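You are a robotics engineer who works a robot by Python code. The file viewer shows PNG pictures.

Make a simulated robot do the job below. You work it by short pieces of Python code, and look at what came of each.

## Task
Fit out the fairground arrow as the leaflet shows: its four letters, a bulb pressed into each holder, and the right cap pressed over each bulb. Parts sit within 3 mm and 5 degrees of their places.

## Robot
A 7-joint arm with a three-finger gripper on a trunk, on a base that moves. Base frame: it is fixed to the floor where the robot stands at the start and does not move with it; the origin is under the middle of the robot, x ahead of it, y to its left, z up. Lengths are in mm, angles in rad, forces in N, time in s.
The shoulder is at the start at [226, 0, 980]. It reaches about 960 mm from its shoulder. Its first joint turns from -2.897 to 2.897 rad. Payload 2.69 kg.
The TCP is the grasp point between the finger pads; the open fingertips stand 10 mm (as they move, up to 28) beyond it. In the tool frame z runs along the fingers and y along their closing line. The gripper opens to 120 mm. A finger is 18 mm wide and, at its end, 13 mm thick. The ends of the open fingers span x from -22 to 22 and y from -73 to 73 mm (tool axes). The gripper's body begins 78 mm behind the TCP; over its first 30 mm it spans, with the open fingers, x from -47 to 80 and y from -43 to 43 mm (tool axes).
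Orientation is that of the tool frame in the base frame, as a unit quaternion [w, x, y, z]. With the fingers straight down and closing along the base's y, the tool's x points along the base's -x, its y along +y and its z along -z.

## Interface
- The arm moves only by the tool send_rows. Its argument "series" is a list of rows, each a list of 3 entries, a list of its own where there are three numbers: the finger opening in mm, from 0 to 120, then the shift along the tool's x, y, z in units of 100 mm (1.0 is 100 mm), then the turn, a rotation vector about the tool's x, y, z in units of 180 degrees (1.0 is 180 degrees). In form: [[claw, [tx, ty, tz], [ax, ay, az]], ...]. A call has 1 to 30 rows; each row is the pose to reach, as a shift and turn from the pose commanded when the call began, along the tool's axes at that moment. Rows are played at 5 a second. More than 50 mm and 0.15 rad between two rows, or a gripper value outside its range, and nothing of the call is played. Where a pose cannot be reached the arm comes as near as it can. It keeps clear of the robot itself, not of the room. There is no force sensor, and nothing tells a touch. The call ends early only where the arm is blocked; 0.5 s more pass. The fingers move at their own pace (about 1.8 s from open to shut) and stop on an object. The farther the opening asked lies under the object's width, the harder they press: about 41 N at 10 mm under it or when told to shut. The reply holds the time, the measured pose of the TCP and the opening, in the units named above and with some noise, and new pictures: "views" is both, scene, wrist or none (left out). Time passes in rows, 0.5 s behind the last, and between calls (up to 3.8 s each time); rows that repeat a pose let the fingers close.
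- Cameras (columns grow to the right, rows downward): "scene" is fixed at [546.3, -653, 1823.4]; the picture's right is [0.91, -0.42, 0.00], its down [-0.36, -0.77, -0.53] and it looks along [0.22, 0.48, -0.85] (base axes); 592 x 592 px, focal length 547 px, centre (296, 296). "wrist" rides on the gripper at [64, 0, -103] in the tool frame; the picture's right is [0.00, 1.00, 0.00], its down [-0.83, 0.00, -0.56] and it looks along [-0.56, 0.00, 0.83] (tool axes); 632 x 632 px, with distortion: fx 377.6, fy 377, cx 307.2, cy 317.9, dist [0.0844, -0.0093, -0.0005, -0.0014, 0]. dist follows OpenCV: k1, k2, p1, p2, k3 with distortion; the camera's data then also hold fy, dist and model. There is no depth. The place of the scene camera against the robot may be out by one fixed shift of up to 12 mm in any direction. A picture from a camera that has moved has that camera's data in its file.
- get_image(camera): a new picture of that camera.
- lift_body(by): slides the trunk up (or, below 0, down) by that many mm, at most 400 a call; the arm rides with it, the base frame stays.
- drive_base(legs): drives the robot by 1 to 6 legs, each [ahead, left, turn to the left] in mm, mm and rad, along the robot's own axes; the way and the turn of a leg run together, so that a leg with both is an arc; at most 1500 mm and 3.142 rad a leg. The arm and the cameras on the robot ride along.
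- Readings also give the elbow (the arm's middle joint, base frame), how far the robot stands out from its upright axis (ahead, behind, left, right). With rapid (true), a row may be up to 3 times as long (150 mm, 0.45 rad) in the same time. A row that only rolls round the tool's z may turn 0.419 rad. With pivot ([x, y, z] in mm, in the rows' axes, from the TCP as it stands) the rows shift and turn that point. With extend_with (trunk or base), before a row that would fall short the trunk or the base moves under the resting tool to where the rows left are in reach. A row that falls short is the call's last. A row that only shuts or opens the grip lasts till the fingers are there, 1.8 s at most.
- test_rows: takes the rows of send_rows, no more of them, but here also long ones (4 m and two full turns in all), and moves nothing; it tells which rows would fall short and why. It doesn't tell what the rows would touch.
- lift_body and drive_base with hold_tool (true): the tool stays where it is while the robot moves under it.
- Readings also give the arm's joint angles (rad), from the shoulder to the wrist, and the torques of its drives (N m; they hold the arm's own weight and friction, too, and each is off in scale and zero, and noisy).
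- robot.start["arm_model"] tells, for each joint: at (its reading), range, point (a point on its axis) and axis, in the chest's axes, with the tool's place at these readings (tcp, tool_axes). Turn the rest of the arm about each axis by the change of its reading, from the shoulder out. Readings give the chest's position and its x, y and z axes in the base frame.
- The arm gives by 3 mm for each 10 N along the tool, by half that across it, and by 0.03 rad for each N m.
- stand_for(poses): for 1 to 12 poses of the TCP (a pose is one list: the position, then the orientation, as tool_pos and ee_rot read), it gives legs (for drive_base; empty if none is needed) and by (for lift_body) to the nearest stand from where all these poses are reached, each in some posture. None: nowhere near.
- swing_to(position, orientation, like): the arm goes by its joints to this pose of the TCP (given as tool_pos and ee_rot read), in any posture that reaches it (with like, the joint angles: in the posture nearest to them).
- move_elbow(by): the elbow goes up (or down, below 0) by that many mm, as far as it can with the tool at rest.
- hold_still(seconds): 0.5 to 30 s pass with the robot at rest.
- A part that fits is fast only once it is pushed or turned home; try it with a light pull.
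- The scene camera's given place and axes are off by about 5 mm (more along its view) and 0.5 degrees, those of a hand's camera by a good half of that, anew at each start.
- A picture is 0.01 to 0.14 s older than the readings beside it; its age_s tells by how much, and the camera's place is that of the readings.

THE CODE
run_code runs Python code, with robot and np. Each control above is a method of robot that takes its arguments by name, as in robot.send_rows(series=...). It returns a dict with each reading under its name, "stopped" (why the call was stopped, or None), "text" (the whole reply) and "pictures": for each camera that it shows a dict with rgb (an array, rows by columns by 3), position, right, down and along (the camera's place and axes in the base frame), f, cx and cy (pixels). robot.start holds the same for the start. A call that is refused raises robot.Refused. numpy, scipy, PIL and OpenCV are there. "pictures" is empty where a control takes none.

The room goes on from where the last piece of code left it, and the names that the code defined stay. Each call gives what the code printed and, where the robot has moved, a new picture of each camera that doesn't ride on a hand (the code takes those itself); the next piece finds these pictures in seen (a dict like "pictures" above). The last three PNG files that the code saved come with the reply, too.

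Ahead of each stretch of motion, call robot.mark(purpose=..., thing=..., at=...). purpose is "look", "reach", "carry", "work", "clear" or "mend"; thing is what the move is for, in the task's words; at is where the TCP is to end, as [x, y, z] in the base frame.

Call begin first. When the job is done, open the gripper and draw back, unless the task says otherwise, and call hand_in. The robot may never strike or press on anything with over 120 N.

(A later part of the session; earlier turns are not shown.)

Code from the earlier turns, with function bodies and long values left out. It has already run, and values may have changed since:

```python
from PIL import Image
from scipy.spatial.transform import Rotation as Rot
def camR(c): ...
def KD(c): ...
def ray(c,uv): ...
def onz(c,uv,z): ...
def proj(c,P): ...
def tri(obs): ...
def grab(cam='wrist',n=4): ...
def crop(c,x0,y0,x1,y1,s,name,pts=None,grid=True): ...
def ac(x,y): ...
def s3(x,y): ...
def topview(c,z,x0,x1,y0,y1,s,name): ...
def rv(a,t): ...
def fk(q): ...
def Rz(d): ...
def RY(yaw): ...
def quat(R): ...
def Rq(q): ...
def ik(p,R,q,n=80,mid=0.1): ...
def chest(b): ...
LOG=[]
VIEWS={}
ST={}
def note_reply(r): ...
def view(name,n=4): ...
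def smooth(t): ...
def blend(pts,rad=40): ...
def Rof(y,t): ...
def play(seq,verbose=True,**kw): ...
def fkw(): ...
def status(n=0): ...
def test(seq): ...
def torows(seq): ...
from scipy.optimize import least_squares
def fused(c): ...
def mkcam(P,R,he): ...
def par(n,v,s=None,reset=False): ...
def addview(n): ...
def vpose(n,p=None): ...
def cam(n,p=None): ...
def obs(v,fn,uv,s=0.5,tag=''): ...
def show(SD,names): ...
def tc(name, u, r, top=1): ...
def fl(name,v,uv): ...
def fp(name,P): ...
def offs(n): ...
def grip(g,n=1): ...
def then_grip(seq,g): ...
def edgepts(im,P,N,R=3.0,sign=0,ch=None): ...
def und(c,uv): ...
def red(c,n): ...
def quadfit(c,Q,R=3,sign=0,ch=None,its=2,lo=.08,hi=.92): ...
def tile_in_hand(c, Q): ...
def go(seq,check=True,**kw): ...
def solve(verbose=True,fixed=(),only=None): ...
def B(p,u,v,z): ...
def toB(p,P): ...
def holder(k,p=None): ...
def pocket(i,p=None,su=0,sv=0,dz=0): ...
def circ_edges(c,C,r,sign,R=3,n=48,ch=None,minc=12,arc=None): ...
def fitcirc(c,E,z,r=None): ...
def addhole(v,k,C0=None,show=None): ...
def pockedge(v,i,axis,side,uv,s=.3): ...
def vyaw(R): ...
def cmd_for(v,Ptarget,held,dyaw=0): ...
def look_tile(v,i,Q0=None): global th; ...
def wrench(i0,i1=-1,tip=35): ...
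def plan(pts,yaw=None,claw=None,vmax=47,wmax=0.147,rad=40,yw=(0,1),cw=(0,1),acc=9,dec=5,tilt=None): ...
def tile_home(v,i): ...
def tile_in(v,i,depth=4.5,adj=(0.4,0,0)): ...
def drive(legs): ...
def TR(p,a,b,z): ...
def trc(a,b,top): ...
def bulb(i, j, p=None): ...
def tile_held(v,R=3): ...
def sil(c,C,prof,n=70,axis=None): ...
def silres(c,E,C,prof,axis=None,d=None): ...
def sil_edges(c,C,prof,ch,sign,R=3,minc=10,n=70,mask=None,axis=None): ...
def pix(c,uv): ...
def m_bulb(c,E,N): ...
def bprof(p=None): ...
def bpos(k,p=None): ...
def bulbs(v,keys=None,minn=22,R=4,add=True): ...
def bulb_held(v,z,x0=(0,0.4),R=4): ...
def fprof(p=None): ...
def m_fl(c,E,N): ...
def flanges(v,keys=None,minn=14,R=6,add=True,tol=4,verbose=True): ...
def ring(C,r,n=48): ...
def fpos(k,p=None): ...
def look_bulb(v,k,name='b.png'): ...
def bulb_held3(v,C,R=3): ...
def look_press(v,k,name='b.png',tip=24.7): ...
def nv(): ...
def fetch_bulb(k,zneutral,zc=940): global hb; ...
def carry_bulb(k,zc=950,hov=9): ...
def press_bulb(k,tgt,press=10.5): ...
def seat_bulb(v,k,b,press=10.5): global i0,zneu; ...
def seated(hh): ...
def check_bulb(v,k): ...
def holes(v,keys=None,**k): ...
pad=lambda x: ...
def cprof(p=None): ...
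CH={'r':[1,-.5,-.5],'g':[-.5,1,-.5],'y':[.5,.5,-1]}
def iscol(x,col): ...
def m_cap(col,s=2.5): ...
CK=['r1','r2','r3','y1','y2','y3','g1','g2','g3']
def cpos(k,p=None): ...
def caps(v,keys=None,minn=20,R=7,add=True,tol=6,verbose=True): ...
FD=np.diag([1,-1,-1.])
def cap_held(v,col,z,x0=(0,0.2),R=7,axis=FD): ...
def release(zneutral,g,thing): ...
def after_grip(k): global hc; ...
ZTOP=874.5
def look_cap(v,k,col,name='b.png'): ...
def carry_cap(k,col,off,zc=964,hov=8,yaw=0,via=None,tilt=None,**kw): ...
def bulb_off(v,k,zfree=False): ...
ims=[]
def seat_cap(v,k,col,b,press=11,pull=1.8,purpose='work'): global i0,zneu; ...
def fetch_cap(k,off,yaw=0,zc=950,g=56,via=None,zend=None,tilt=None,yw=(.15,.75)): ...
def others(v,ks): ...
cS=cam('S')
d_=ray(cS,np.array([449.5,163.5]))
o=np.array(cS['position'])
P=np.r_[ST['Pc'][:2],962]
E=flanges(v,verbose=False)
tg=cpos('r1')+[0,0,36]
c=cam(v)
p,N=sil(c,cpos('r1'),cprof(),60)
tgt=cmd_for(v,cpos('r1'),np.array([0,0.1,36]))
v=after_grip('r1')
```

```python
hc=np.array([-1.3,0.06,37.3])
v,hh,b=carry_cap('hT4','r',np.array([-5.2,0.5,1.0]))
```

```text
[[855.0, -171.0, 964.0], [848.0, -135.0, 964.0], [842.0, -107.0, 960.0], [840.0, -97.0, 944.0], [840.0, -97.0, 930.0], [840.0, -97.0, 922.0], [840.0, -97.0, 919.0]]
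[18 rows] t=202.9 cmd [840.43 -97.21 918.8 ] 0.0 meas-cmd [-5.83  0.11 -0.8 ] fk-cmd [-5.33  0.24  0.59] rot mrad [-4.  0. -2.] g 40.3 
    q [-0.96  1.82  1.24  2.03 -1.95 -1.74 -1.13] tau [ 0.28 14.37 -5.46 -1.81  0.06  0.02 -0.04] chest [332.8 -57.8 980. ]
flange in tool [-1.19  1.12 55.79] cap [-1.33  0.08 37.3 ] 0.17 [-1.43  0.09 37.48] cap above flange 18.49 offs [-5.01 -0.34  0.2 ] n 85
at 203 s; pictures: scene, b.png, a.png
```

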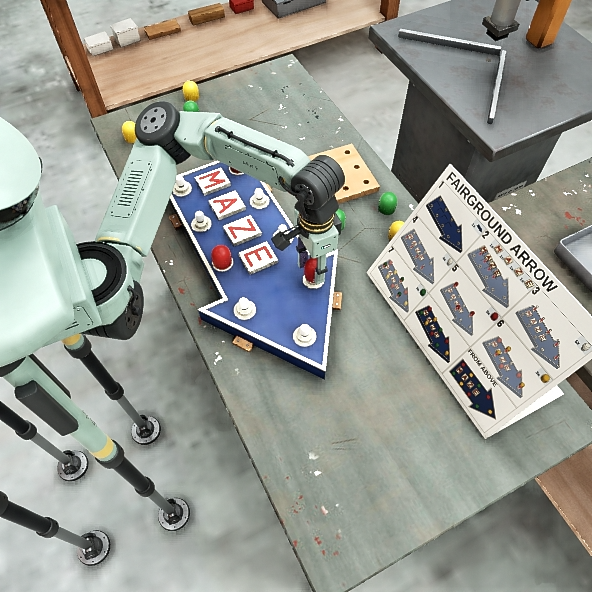

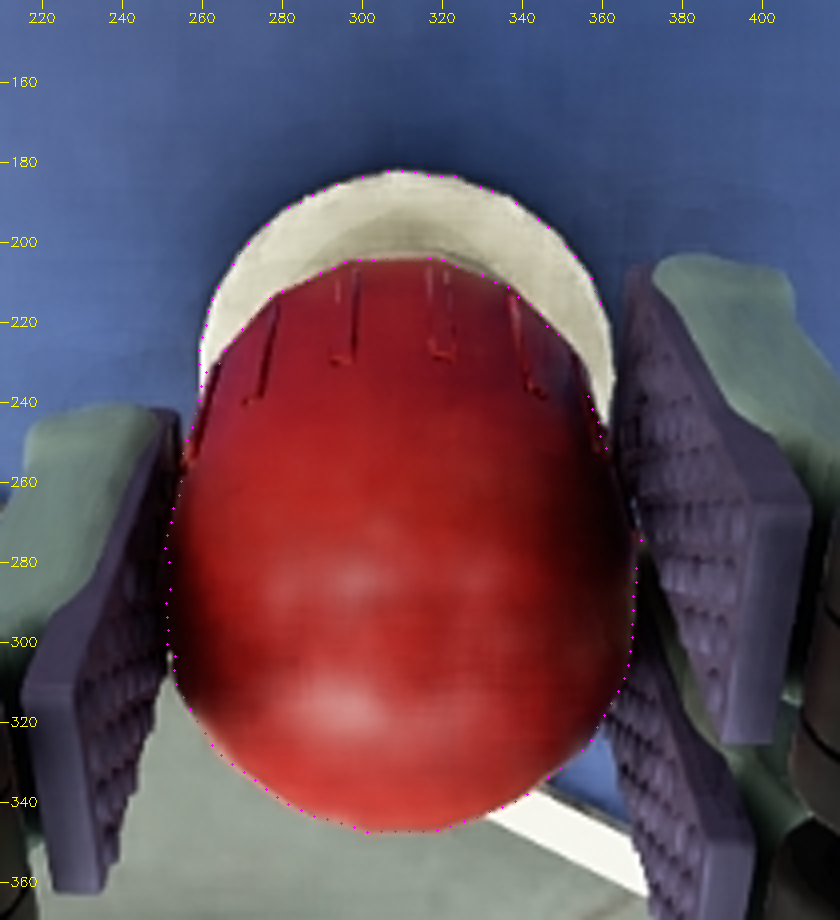

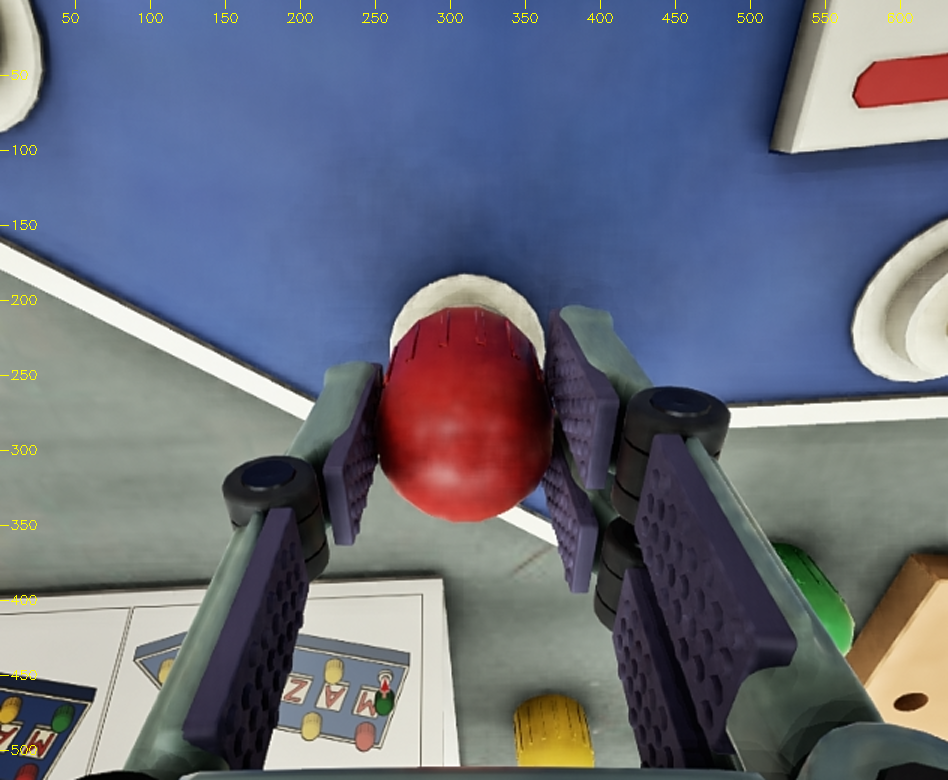

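```python
d,e,f=seat_cap(v,'hT4','r',b,pull=1.2)
```

```text
corr [ -0.17   0.96 -16.9 ]
[11 rows] t=205.3 cmd [840.26 -96.25 903.1 ] 0.0 meas-cmd [-5.26 -0.85 -1.9 ] fk-cmd [-5.1   0.48 -1.35] rot mrad [-4.  0. -2.] g 40.3 
    q [-0.97  1.79  1.26  2.05 -1.91 -1.73 -1.14] tau [ 0.31 15.44 -6.87 -2.45  0.02 -0.34 -0.03] chest [333.1 -57.9 979.6]
flange in tool [-1.13  0.22 38.56] cap [-1.33  0.07 37.3 ] 0.15 [-1.41  0.07 37.45] cap above flange 1.26 offs [-4.83 -0.43 -1.34] n 56
pull force [-0.15 -0.49 -5.13] height 1.26 off centre [0.2  0.15]
at 205 s; pictures: scene, b.png
```

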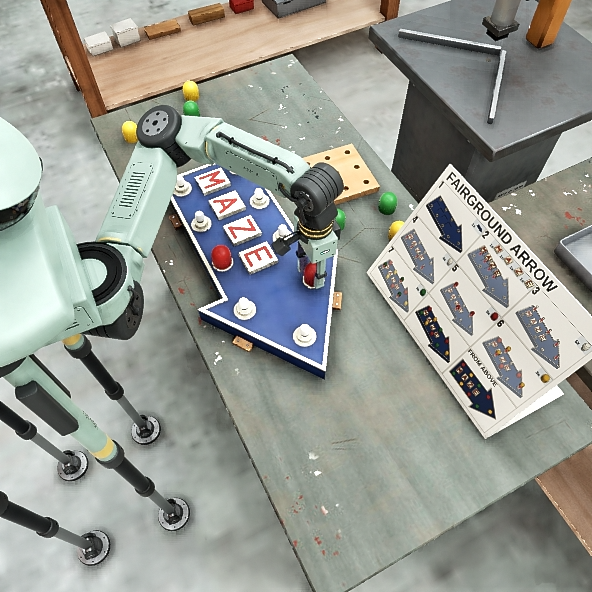

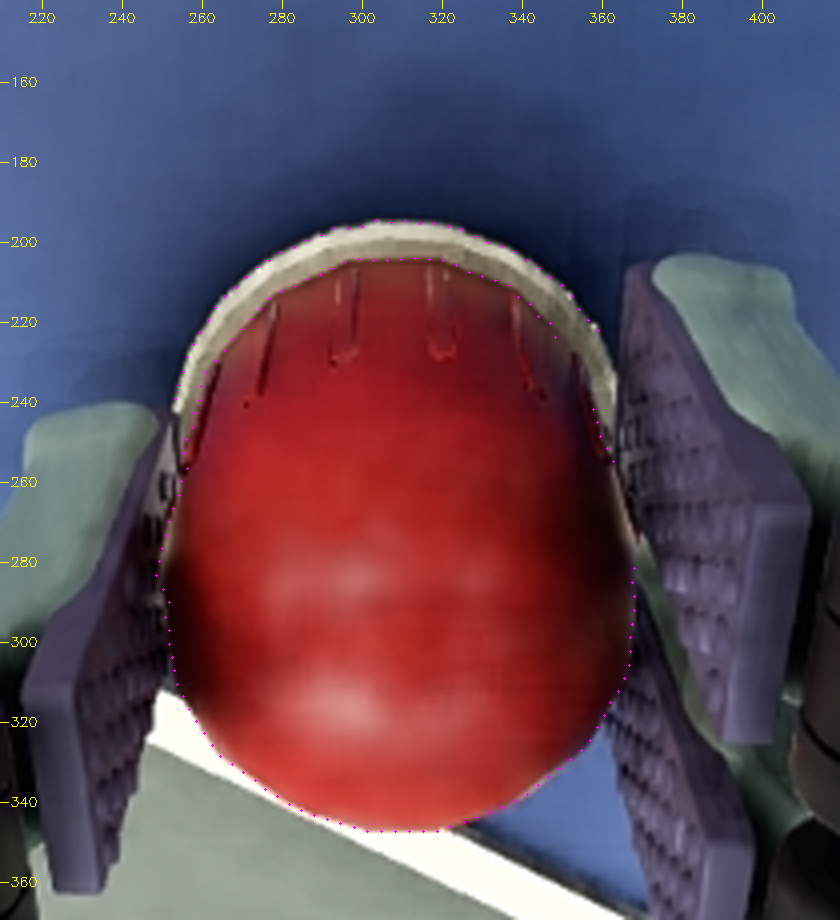

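```python
release(zneu-1.5,56,'red cap')
v=nv(); hh,b,b3=look_cap(v,'hT4','r'); print('seat',hh-b3)
c3=cpos('y3'); print(c3)
off=np.array([-6,-0.3,1.0]); TL=np.array([-0.105,0,0])
tg=c3+[0,1.7,36.5]-off
robot.mark(purpose='reach',thing='yellow cap',at=list(map(float,tg)))
seq=plan([np.r_[ST['Pc'][:2],955],[950,-28,950],np.r_[tg[0]-15,-32,930],tg+[0,5,42]],yaw=0,claw=56,rad=25,acc=8,dec=5,tilt=TL,yw=(.25,.65))
print([s[1].round(0).tolist()+[round(s[3][0],2)] for s in seq])
go(seq); print(ST['r']['elbow'])
v=nv(); view(v); addview(v); E=caps(v); solve(only=['V'+v],verbose=False); print(offs(v)); crop(cam(v),0,0,632,520,1.5,'a.png',E)
```

```text
flange in tool [-1.08  0.16 37.54] cap [-1.75  0.02 37.3 ] 0.21 [-1.27 -0.03 36.45] cap above flange 0.24 offs [-4.81 -0.4   0.34] n 67
seat [0.2  0.19 1.09]
[1075.06  -49.13  821.63]
[[840.0, -96.0, 908.0, np.float64(0.0)], [840.0, -96.0, 928.0, np.float64(0.0)], [857.0, -86.0, 951.0, np.float64(0.0)], [895.0, -62.0, 952.0, np.float64(-0.02)], [933.0, -39.0, 951.0, np.float64(-0.05)], [977.0, -30.0, 945.0, np.float64(-0.09)], [1021.0, -30.0, 938.0, np.float64(-0.1)], [1054.0, -33.0, 928.0, np.float64(-0.1)], [1073.0, -37.0, 914.0, np.float64(-0.1)], [1079.0, -41.0, 903.0, np.float64(-0.1)], [1081.0, -42.0, 899.0, np.float64(-0.1)]]
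[11 rows] t=208.9 cmd [1081.06  -42.13  899.13] 0.0 meas-cmd [-5.76  0.23  1.37] fk-cmd [-6.23 -0.71  1.62] rot mrad [-1.01  1.79 -4.1 ] g 56.1 
    q [-0.58  1.78  1.45  1.02 -1.78 -1.73 -0.47] tau [-0.08 24.52 -5.14 -0.1  -0.04  0.15 -0.07] chest [332.2 -58.2 979.5]
[743.6, 108.7, 1053.8]
  v83 cap y3 82 vs model [0.58 0.35] 0.21
  v83 cap g3 51 vs model [0.25 0.81] 0.23
(array([-6.01, -1.21,  1.17]), array([ 0.  ,  0.  , -0.01]))
at 209 s; pictures: scene, b.png, a.png
```

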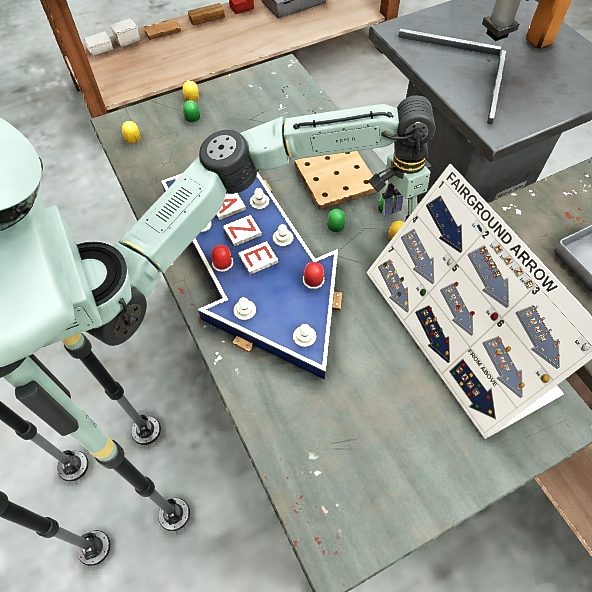

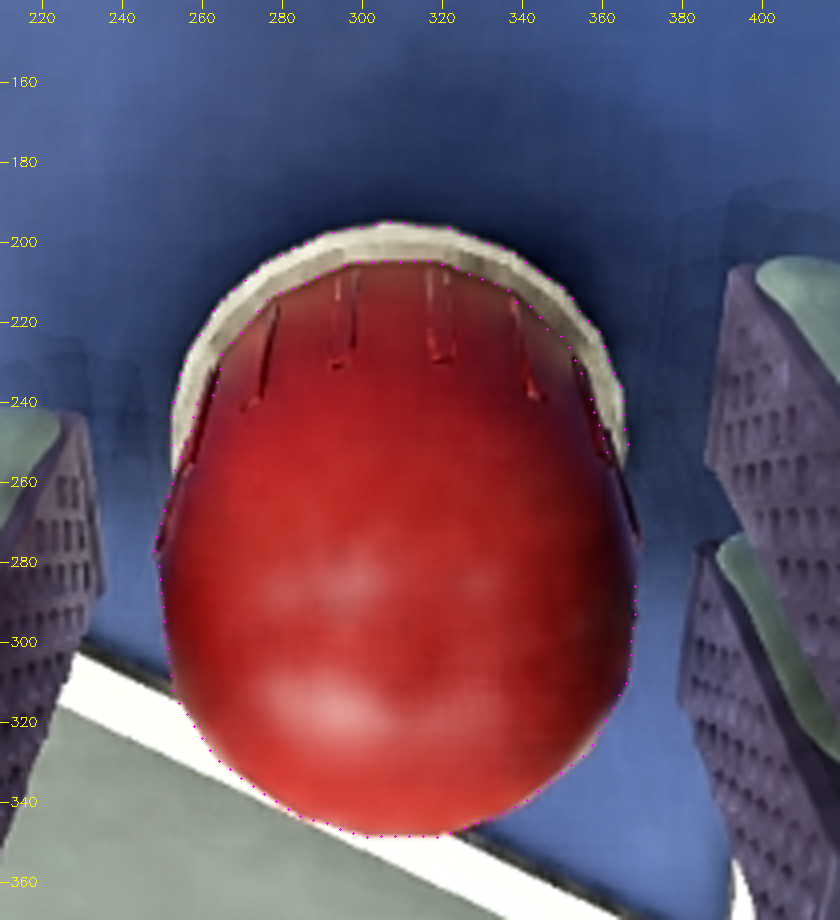

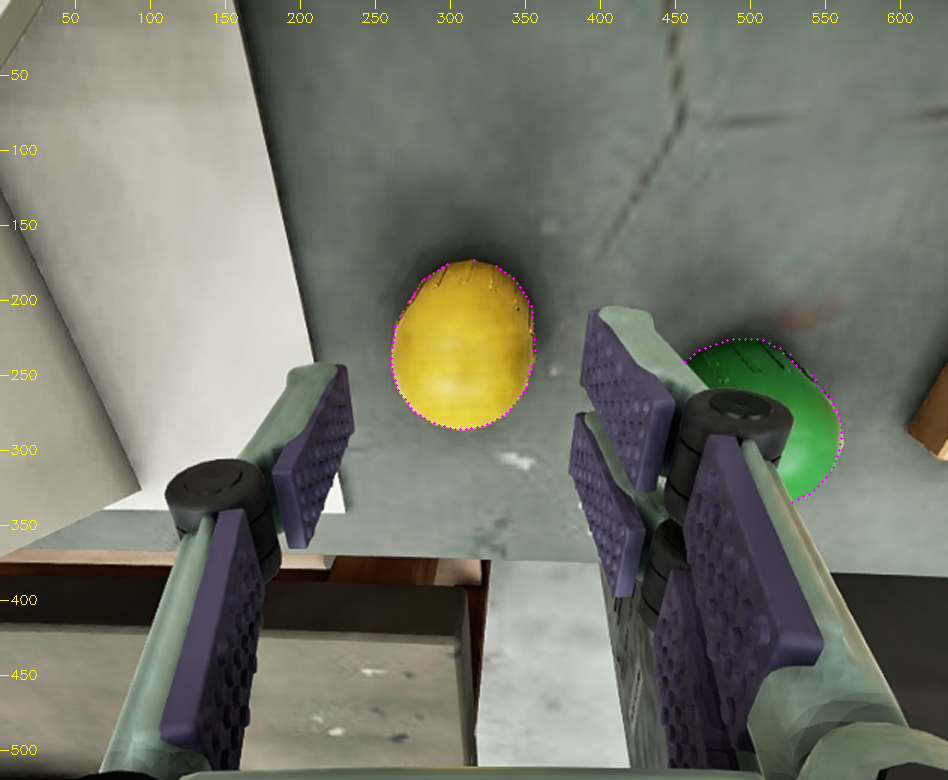

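```python
c=cam(v)
edge=[onz(c,np.array(uv,float),823) for uv in [(157,0),(229,341)]]; print(edge)
assert max(e[1] for e in edge)<-96
P,R=vpose(v)
tgt=VIEWS[v]['Pc']+(cpos('y3')+[0,1.7,36.5]-P); print(tgt)
robot.mark(purpose='reach',thing='yellow cap',at=list(map(float,tgt)))
go(then_grip(plan([tgt+[0,2.3,22],tgt],rad=10,acc=9,dec=4),26)); assert 36.5<ST['g']<43
v=nv(); view(v); addview(v); CK.remove('y3'); caps(v,verbose=False); solve(only=['V'+v],verbose=False)
P,R=vpose(v); x=R.T@(cpos('y3')-P); print(x,FD)
def cap_free(v,col,x0,ax0=(0,0)):
    T=cam('T'); T['rgb']=VIEWS[v]['rgb']; p=np.r_[x0,ax0]
    AX=lambda p:Rot.from_rotvec(np.radians([p[3],p[4],0])).apply(FD)
    for Rr in (7,3,2):
        q,N=sil(T,p[:3],cprof(),120,AX(p)); E,s=edgepts(T['rgb'],q,N,Rr,-1,CH[col]); k=(s>3)&iscol(pix(T,E-3*N),col)&~iscol(pix(T,E+3*N),col); E=E[k]
        r=least_squares(lambda p:np.r_[silres(T,E,p[:3],cprof(),AX(p)),p[4]*.3],p,loss='cauchy',f_scale=.3); p=r.x
    return p,E,np.median(np.abs(r.fun))
p,E,e=cap_free(v,'y',[x[0],0,x[2]]); print(p,e); crop(cam(v),150,120,480,420,3,'a.png',E)
```

```text
[array([ 996.94, -106.48,  823.  ]), array([1153.9 , -101.03,  823.  ])]
[1081.07  -46.22  856.96]
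[6 rows] t=211.1 cmd [1081.07  -46.22  856.96] 0.0 meas-cmd [-4.57 -1.78  0.14] fk-cmd [-4.26 -0.23 -0.54] rot mrad [ 0.99  1.79 -4.1 ] g 39.5 
    q [-0.6   1.72  1.48  1.08 -1.75 -1.67 -0.5 ] tau [ 0.81 23.47 -4.99 -0.19 -0.14  0.1  -0.01] chest [333.9 -58.5 980. ]
[ 0.83  2.14 35.42] [[ 1.  0.  0.]
 [ 0. -1.  0.]
 [ 0.  0. -1.]]
[ 0.23  0.9  32.66  0.52 -2.22] 0.1335811093655188
at 211 s; pictures: scene, a.png
```

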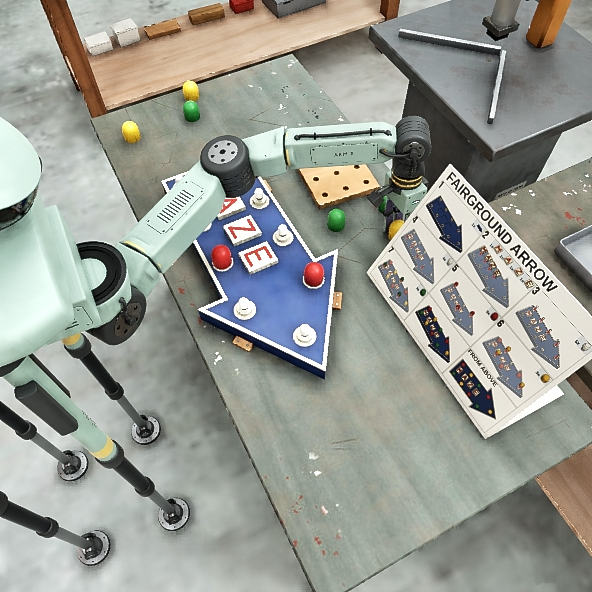

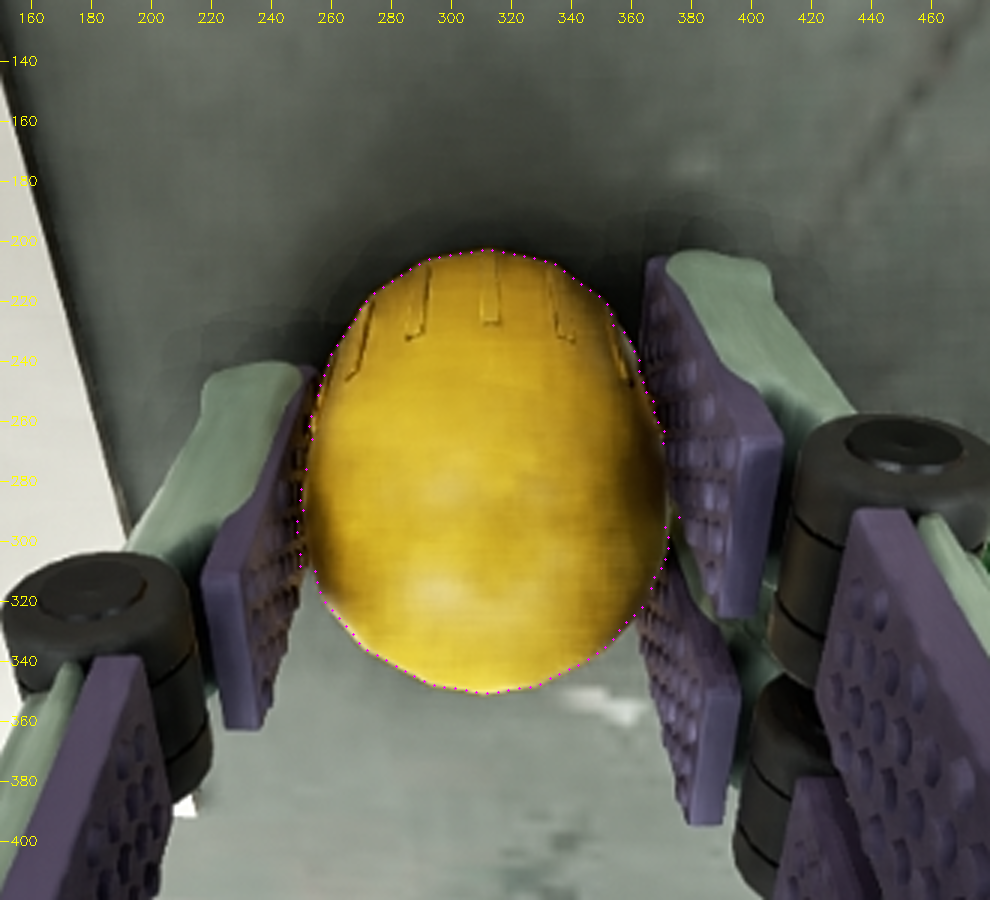

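```python
for vv,col in (('v74','r'),('v79','r'),('v80','r'),('v81','r')):
    print(vv,cap_free(vv,col,[0,0,36])[::2])
print(cap_held(v,'y',33.5)[::3])
```

```text
v74 (array([-0.41,  0.3 , 36.14, -0.09,  1.59]), np.float64(0.14513200909486912))
v79 (array([-1.  ,  0.1 , 36.15,  0.23, -1.24]), np.float64(0.12514498099215743))
v80 (array([-1.51, -0.1 , 38.5 , -0.61,  1.73]), np.float64(0.14657602899743694))
v81 (array([-1.44, -0.14, 38.18, -0.61,  1.25]), np.float64(0.14679220263117543))
(array([ 0.39,  0.82, 33.5 ]), array([ 0.05,  0.83, 34.13]))
at 211 s; pictures: none, as the robot has not moved
```

```python
hc=np.array([0.25,0.83,33.9])
k='hT5'; h=holder(k); off=np.array([-5.0,0.0,0.4]); tgt=np.r_[h[:2],ZTOP+8]-RY(0)@hc-off
robot.mark(purpose='carry',thing='yellow cap',at=[float(h[0]),float(h[1]),899])
seq=plan([ST['Pc']+[-3,10,62],[960,-34,955],[860,-95,962],np.r_[tgt[:2],962],tgt],yaw=0,claw=26,rad=20,acc=8,dec=3,tilt=[0,0,0],yw=(.35,.7))
print([s[1].round(0).tolist()+[round(float(s[3][0]),2)] for s in seq])
go(seq); v=nv(); hh,b,b3=look_cap(v,k,'y'); crop(cam(v),0,0,632,520,1.5,'a.png'); print(cap_free(v,'y',hc)[::2])
```

```text
[[1081.0, -45.0, 865.0, -0.1], [1080.0, -42.0, 884.0, -0.1], [1071.0, -37.0, 915.0, -0.1], [1032.0, -35.0, 933.0, -0.1], [990.0, -35.0, 946.0, -0.1], [948.0, -43.0, 955.0, -0.1], [910.0, -64.0, 958.0, -0.09], [873.0, -87.0, 961.0, -0.07], [842.0, -118.0, 962.0, -0.04], [814.0, -152.0, 962.0, -0.01], [791.0, -181.0, 962.0, 0.0], [773.0, -203.0, 957.0, 0.0], [767.0, -211.0, 941.0, 0.0], [767.0, -211.0, 927.0, 0.0], [767.0, -211.0, 919.0, 0.0], [767.0, -211.0, 916.0, 0.0]]
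[16 rows] t=214.6 cmd [ 766.75 -210.85  916.  ] 0.0 meas-cmd [-5.95 -0.75  0.7 ] fk-cmd [-4.9  -0.27  0.48] rot mrad [ 0.  6. -6.] g 39.5 
    q [-0.74  1.94  1.25  2.16 -2.06 -1.62 -1.48] tau [ 0.23 12.63 -5.19 -2.66  0.04  0.03 -0.06] chest [334.  -58.5 979.7]
flange in tool [-0.69  1.07 53.78] cap [ 0.06  0.88 33.9 ] 0.17 [-0.15  0.88 34.28] cap above flange 19.88 offs [-5.6  -0.16  0.99] n 74
(array([-0.1 ,  0.67, 33.88, -0.49, -0.68]), np.float64(0.2085326309419194))
at 215 s; pictures: scene, b.png, a.png
```

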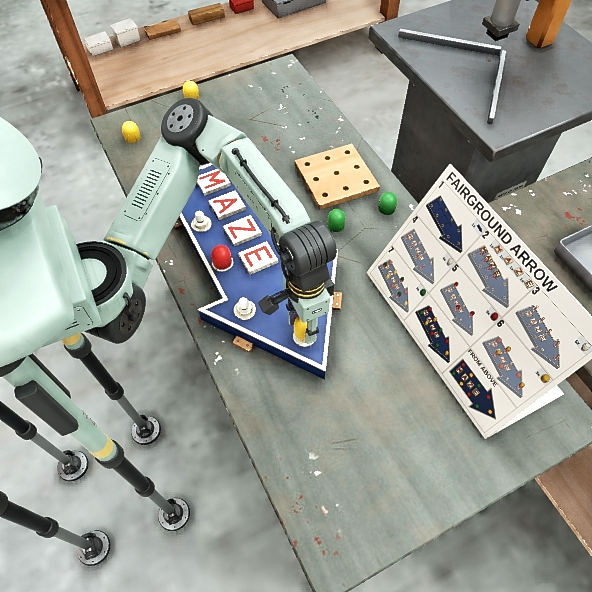

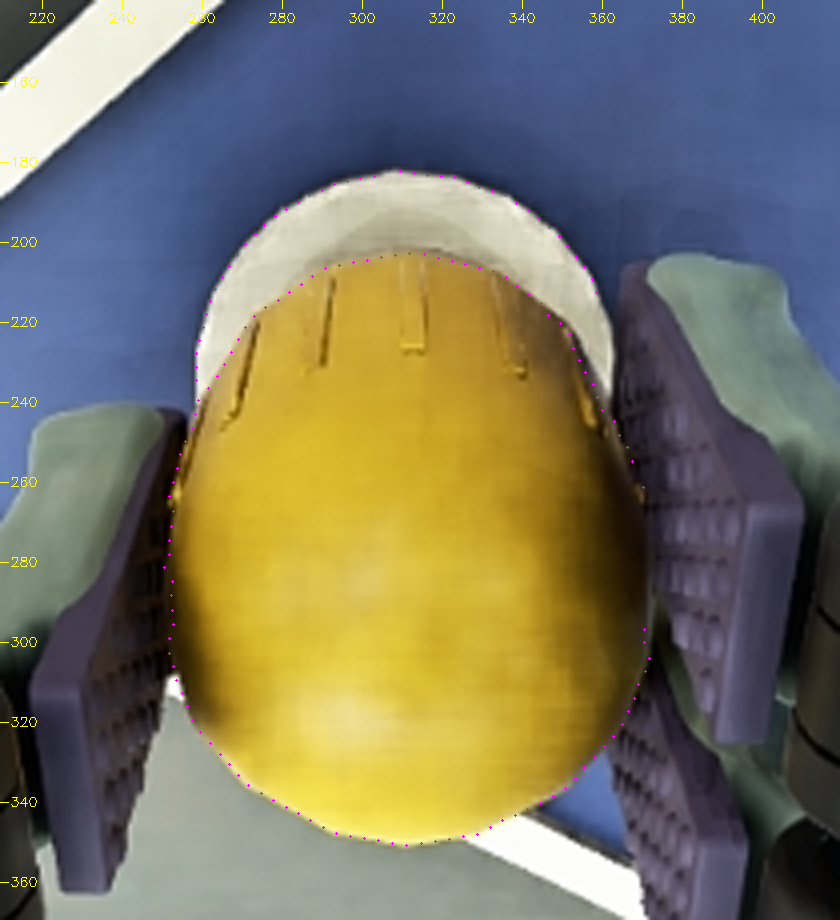

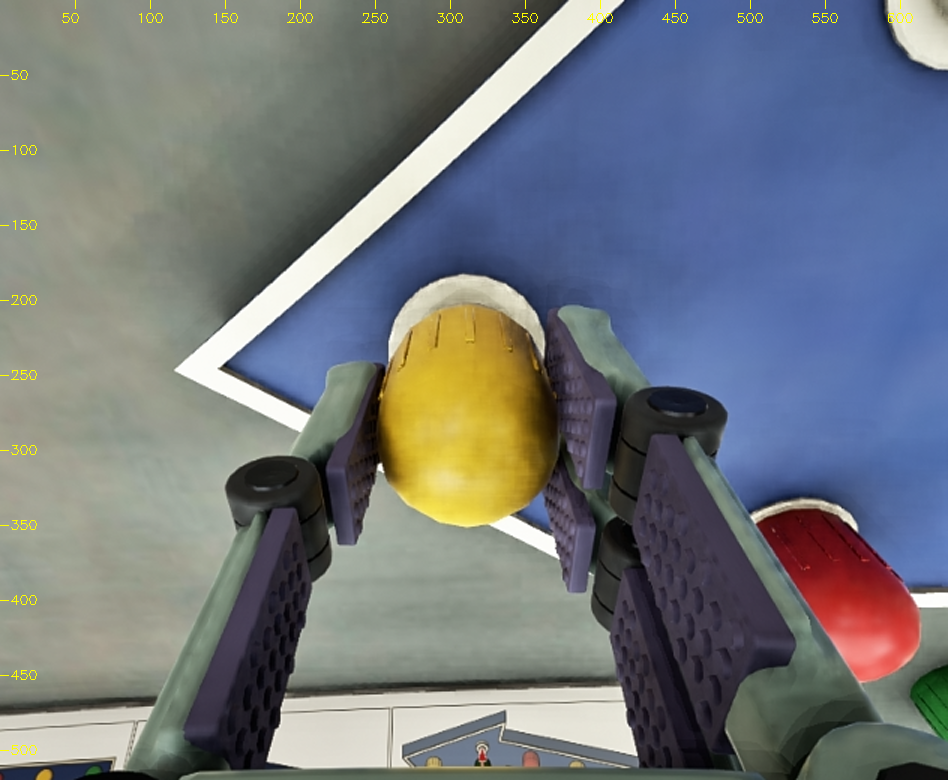

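```python
hc=np.array([0.0,0.85,34.0]); b=np.array([0.0,0.85,34.0])
d,e,f=seat_cap(v,'hT5','y',b,pull=1.2)
```

```text
corr [  0.57   0.19 -18.19]
[11 rows] t=216.9 cmd [ 767.31 -210.67  899.01] 0.0 meas-cmd [-5.71 -0.93 -1.21] fk-cmd [-5.76 -0.86  0.2 ] rot mrad [-4.  6. -6.] g 39.5 
    q [-0.74  1.91  1.28  2.19 -2.02 -1.59 -1.49] tau [-0.89 13.23 -5.93 -3.11  0.19 -0.92 -0.04] chest [333.5 -58.9 980.3]
flange in tool [ 0.07  0.99 35.03] cap [-0.05  0.86 34.  ] 0.17 [-0.16  0.87 34.21] cap above flange 1.03 offs [-5.56 -0.15 -0.78] n 67
pull force [-0.1  -3.65 -4.12] height 1.03 off centre [0.12 0.13]
at 217 s; pictures: scene, b.png
```

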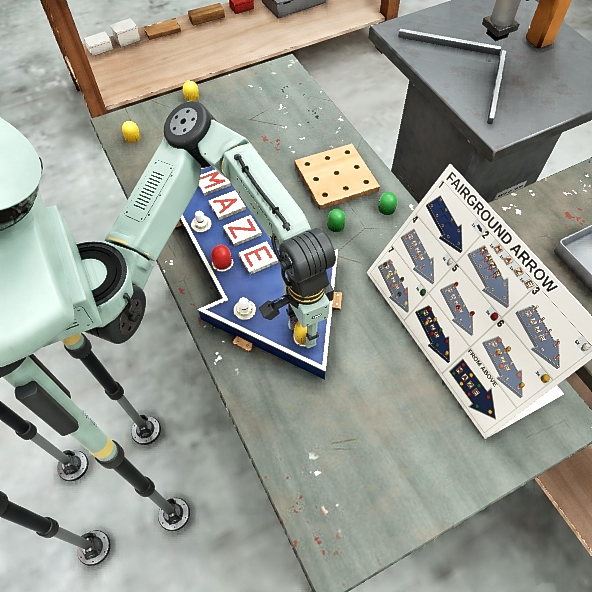

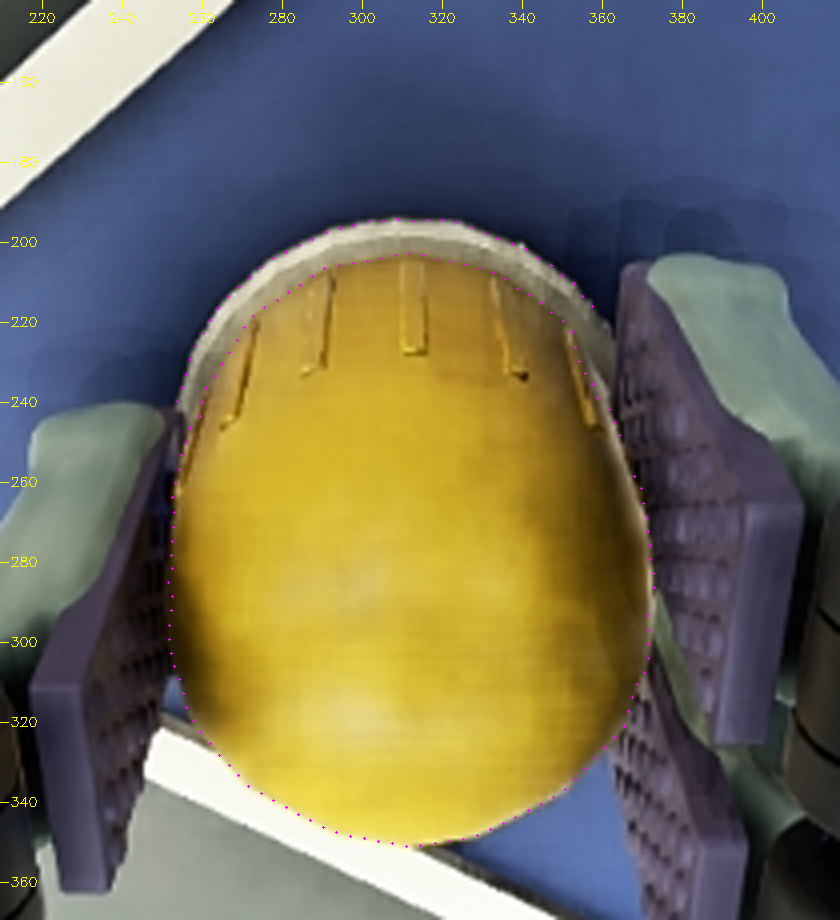

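```python
release(zneu-1.0,56,'yellow cap')
v=nv(); hh,b,b3=look_cap(v,'hT5','y'); print('seat',hh-b3)
P=np.r_[ST['Pc'][:2],962]
robot.mark(purpose='clear',thing='yellow cap',at=list(map(float,P)))
go(plan([P],acc=8,dec=10))
robot.mark(purpose='reach',thing='yellow cap',at=[614.0,533.0,858.0])
drive([[0,205,0]])
v=nv(); view(v); addview(v); E=flanges(v,verbose=False); solve(only=['V'+v],verbose=False); print(offs(v))
crop(cam(v),0,0,632,520,1.5,'a.png',E)
print(LOG[-1].keys())
for L in LOG:
    if 'Pc' in L and L['Pc'][1]>300: print({k:(np.round(L[k],2) if isinstance(L[k],np.ndarray) else L[k]) for k in L if k in('Pc','q','elbow','chest','t')})
```

```text
flange in tool [ 0.01  1.01 35.22] cap [-0.04  0.82 34.  ] 0.18 [-0.18  0.83 34.25] cap above flange 1.22 offs [-5.64 -0.21  1.61] n 69
seat [0.19 0.18 0.97]
[5 rows] t=219.4 cmd [ 767.31 -210.67  962.  ] 0.0 meas-cmd [-6.51 -0.23  2.3 ] fk-cmd [-6.3   0.9   1.65] rot mrad [-4.  6. -6.] g 56.1 
    q [-0.74  1.98  1.15  2.08 -2.14 -1.7  -1.45] tau [ 0.84 12.67 -4.72 -3.28 -0.01 -0.11  0.  ] chest [332.8 -57.3 976.4]
[0 rows] t=221.7 cmd [766.43 -11.91 962.  ] -0.2 meas-cmd [-5.53  0.81  2.4 ] fk-cmd [-6.15  1.26  2.42] rot mrad [-5.99  6.01 -4.9 ] g 56.1 
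    q [-0.74  1.98  1.15  2.08 -2.14 -1.7  -1.45] tau [ 0.75 12.95 -4.65 -3.46 -0.02 -0.18 -0.04] chest [332.4 142.8 977.2]
[206.0, 146.7, 0.004] None [[1.0, 0.0017, 0.0], [-0.0017, 1.0, 0.0002], [0.0, -0.0002, 1.0]]
(array([-5.94,  1.45,  2.47]), array([-0.01,  0.01, -0.01]))
dict_keys(['stopped', 'text', 'clock', 'tool_pos', 'ee_rot', 'grip_width', 'joint angles', 'joint torques', 'elbow', 'trunk travel left (down, up)', 'robot x, y, heading', 'stands out', 'chest position', 'chest axes', 'Pc'])
{'elbow': [385.3, 310.9, 1039.2], 'Pc': array([736.31, 387.51, 856.3 ])}
{'elbow': [654.4, 408.9, 1059.6], 'Pc': array([1006.87,  488.53,  855.53])}
{'elbow': [482.4, 487.8, 1038.6], 'Pc': array([834.84, 435.19, 857.13])}
{'elbow': [554.9, 470.3, 1044.8], 'Pc': array([908.63, 450.37, 857.33])}
at 222 s; pictures: scene, b.png, a.png
```

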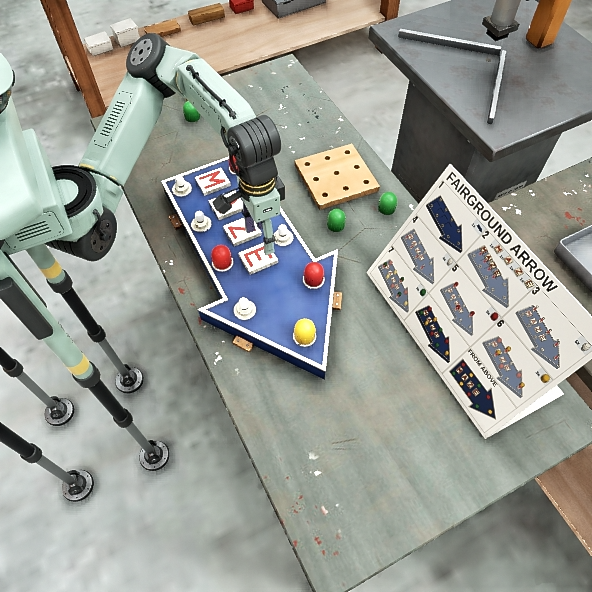

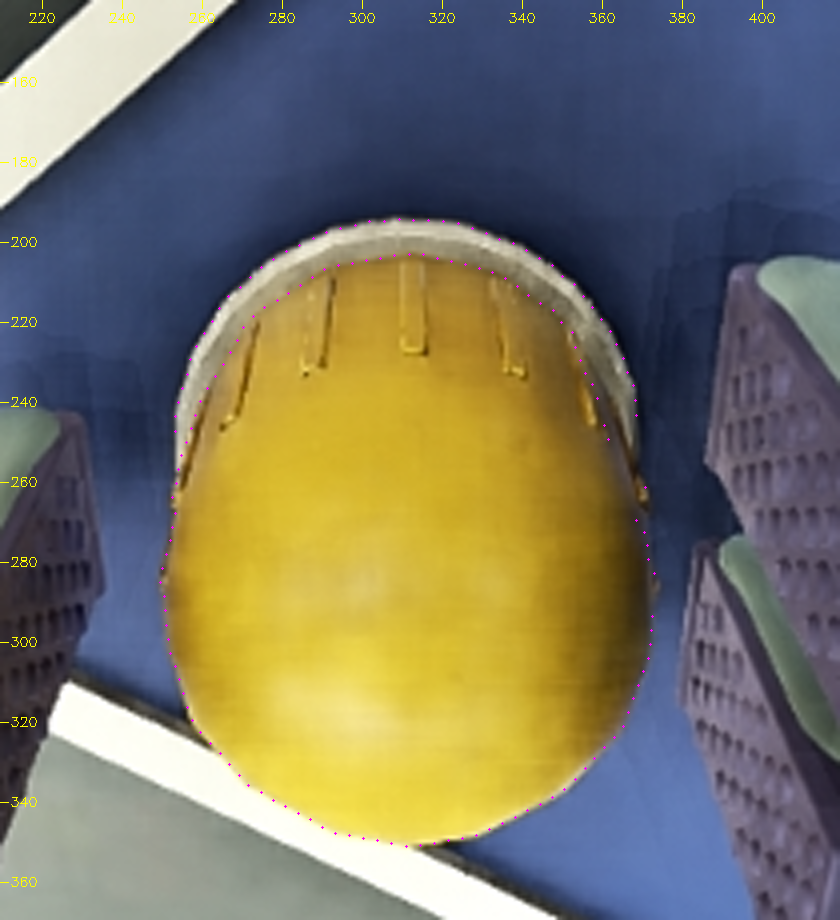

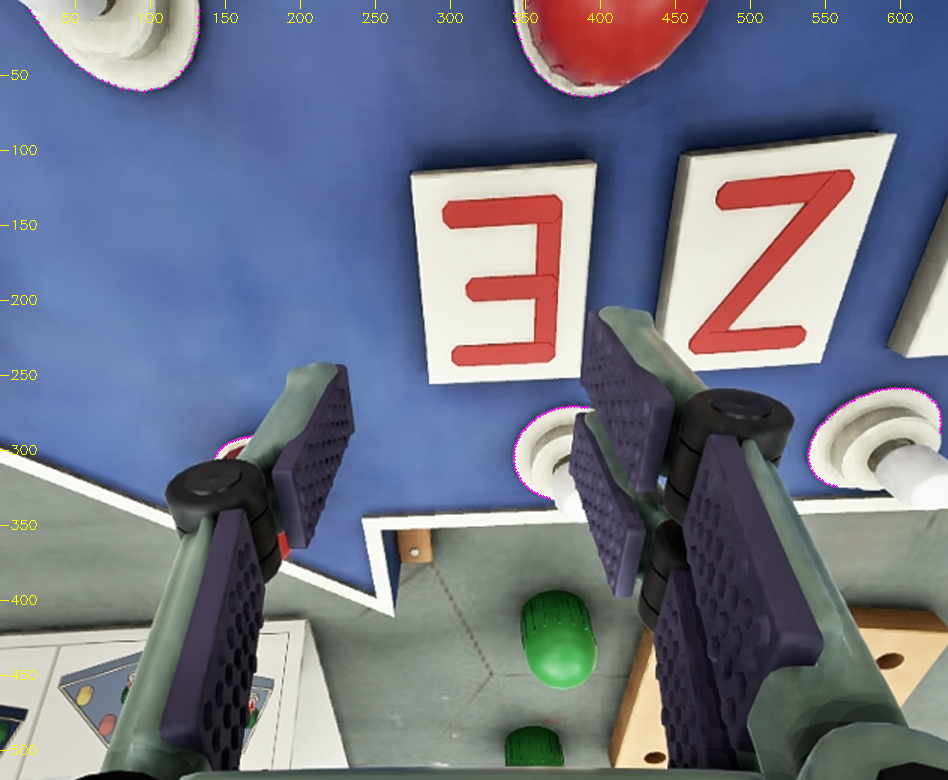

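```python
for uv in [(92,117),(291,55)]: print(uv,onz(cS,np.array(uv,float),821.8))
crop(cam('S'),30,0,420,170,3,'a.png')
vs=[k for k in VIEWS if VIEWS[k]['Pc'][1]>300]; print([(k,VIEWS[k]['Pc'].round(0).tolist()) for k in vs])
ims=[crop(cam(k),0,0,632,520,0.9,None) for k in vs[-4:]]
while len(ims)<4: ims.append(ims[-1]*0)
Image.fromarray(np.vstack([np.hstack(ims[:2]),np.hstack(ims[2:4])])).save('b.png')
```

```text
(92, 117) [536.7  655.27 821.8 ]
(291, 55) [1138.52  671.05  821.8 ]
Traceback (most recent call last):
  File "code100", line 3, in <module>
    vs=[k for k in VIEWS if VIEWS[k]['Pc'][1]>300]; print([(k,VIEWS[k]['Pc'].round(0).tolist()) for k in vs])
                            ~~~~~~~~^^^^^^
KeyError: 'Pc'
at 222 s; pictures: a.png
```

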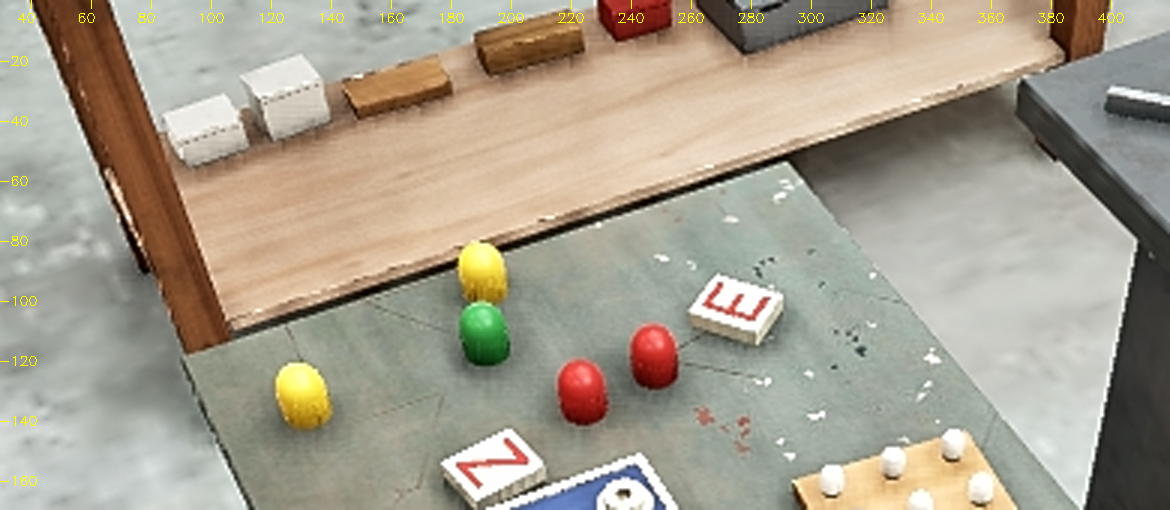

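```python
vs=[k for k in VIEWS if vpose(k)[0][1]>300]; print([(k,vpose(k)[0].round(0).tolist()) for k in vs])
ims=[crop(cam(k),0,0,632,520,1.0,None) for k in vs[-4:]]
while len(ims)<4: ims.append(ims[-1]*0)
Image.fromarray(np.vstack([np.hstack(ims[:2]),np.hstack(ims[2:4])])).save('b.png')
```

```text
[('v12', [737.0, 388.0, 859.0]), ('v17', [1006.0, 486.0, 857.0]), ('v61', [836.0, 435.0, 857.0]), ('v73', [910.0, 449.0, 856.0])]
at 222 s; pictures: b.png
```

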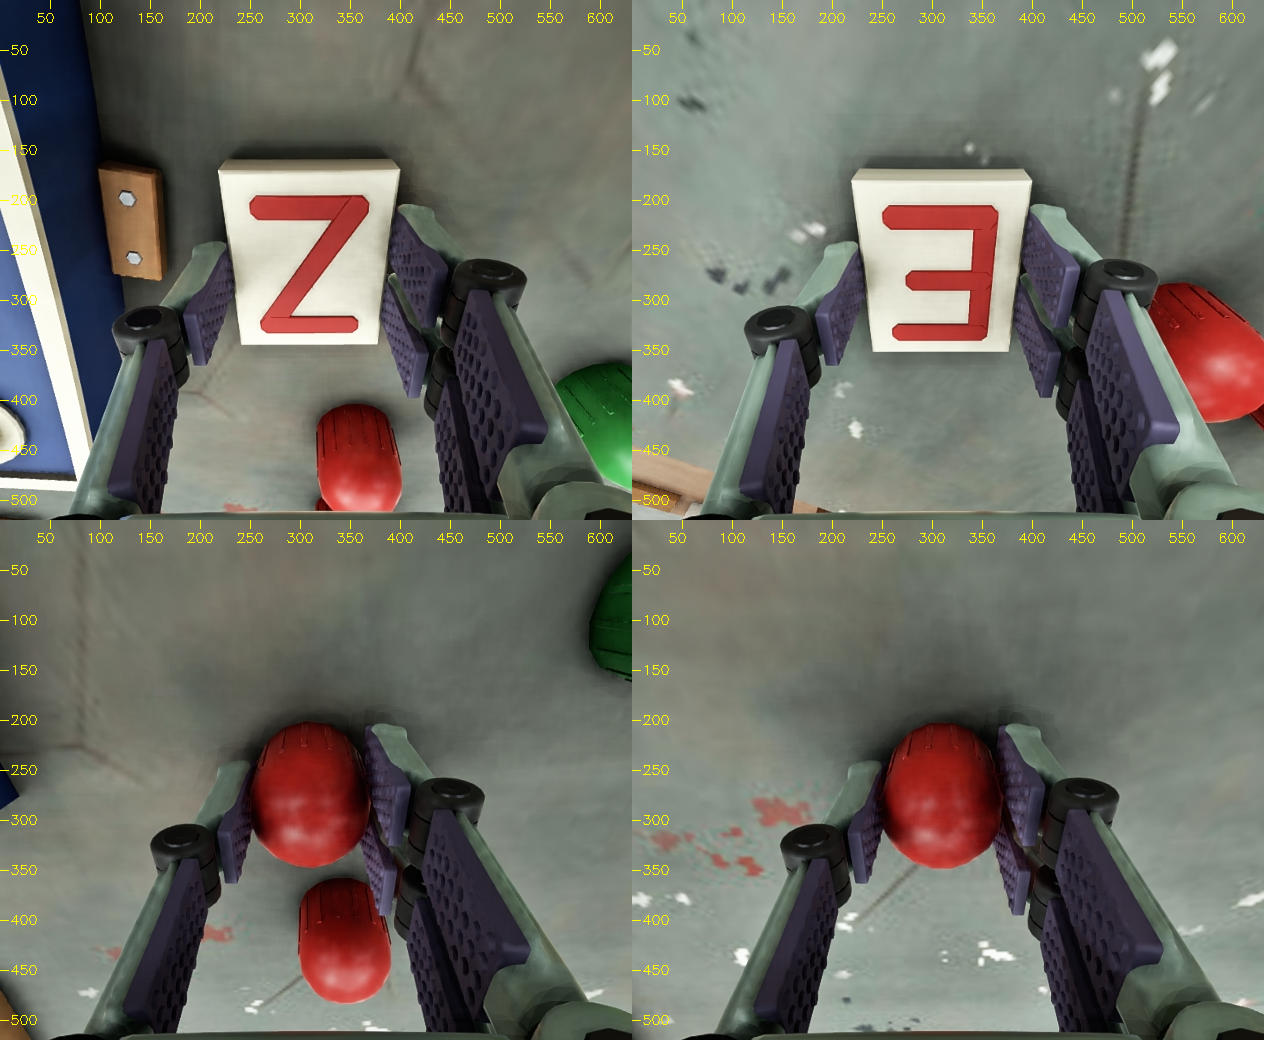

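```python
off=np.array([-2,0,1.5]); tg=cpos('y1')+[0,0,36]
robot.mark(purpose='reach',thing='yellow cap',at=list(map(float,tg)))
go(plan([[680,330,960],np.r_[tg[:2]-off[:2]+[6,-18],940],np.r_[tg[:2]-off[:2],898]],yaw=0,rad=35,acc=9,dec=6)); print(ST['r']['elbow'])
v=nv(); view(v); addview(v); E=caps(v); solve(only=['V'+v],verbose=False); print(offs(v)); crop(cam(v),0,0,632,520,1.8,'a.png',E)
```

```text
[17 rows] t=225.6 cmd [615.89 532.81 898.  ] 0.0 meas-cmd [-3.19  1.19 -0.2 ] fk-cmd [-3.27  1.83  0.62] rot mrad [-6.  6. -8.] g 56.1 
    q [-2.08  1.59  1.15  1.96 -1.76 -1.95  0.09] tau [ 0.8  16.94 -5.65 -0.64  0.01 -0.12 -0.06] chest [332.9 143.6 974.5]
[283.5, 472.4, 994.9]
  v89 cap y1 78 vs model [0.56 0.31] 0.23
  v89 cap y2 30 vs model [-0.18 -1.13] 0.26
  v89 cap g1 70 vs model [ 0.01 -0.14] 0.28
(array([-4.06,  1.5 ,  0.59]), array([-0.01,  0.  , -0.01]))
at 226 s; pictures: scene, a.png
```

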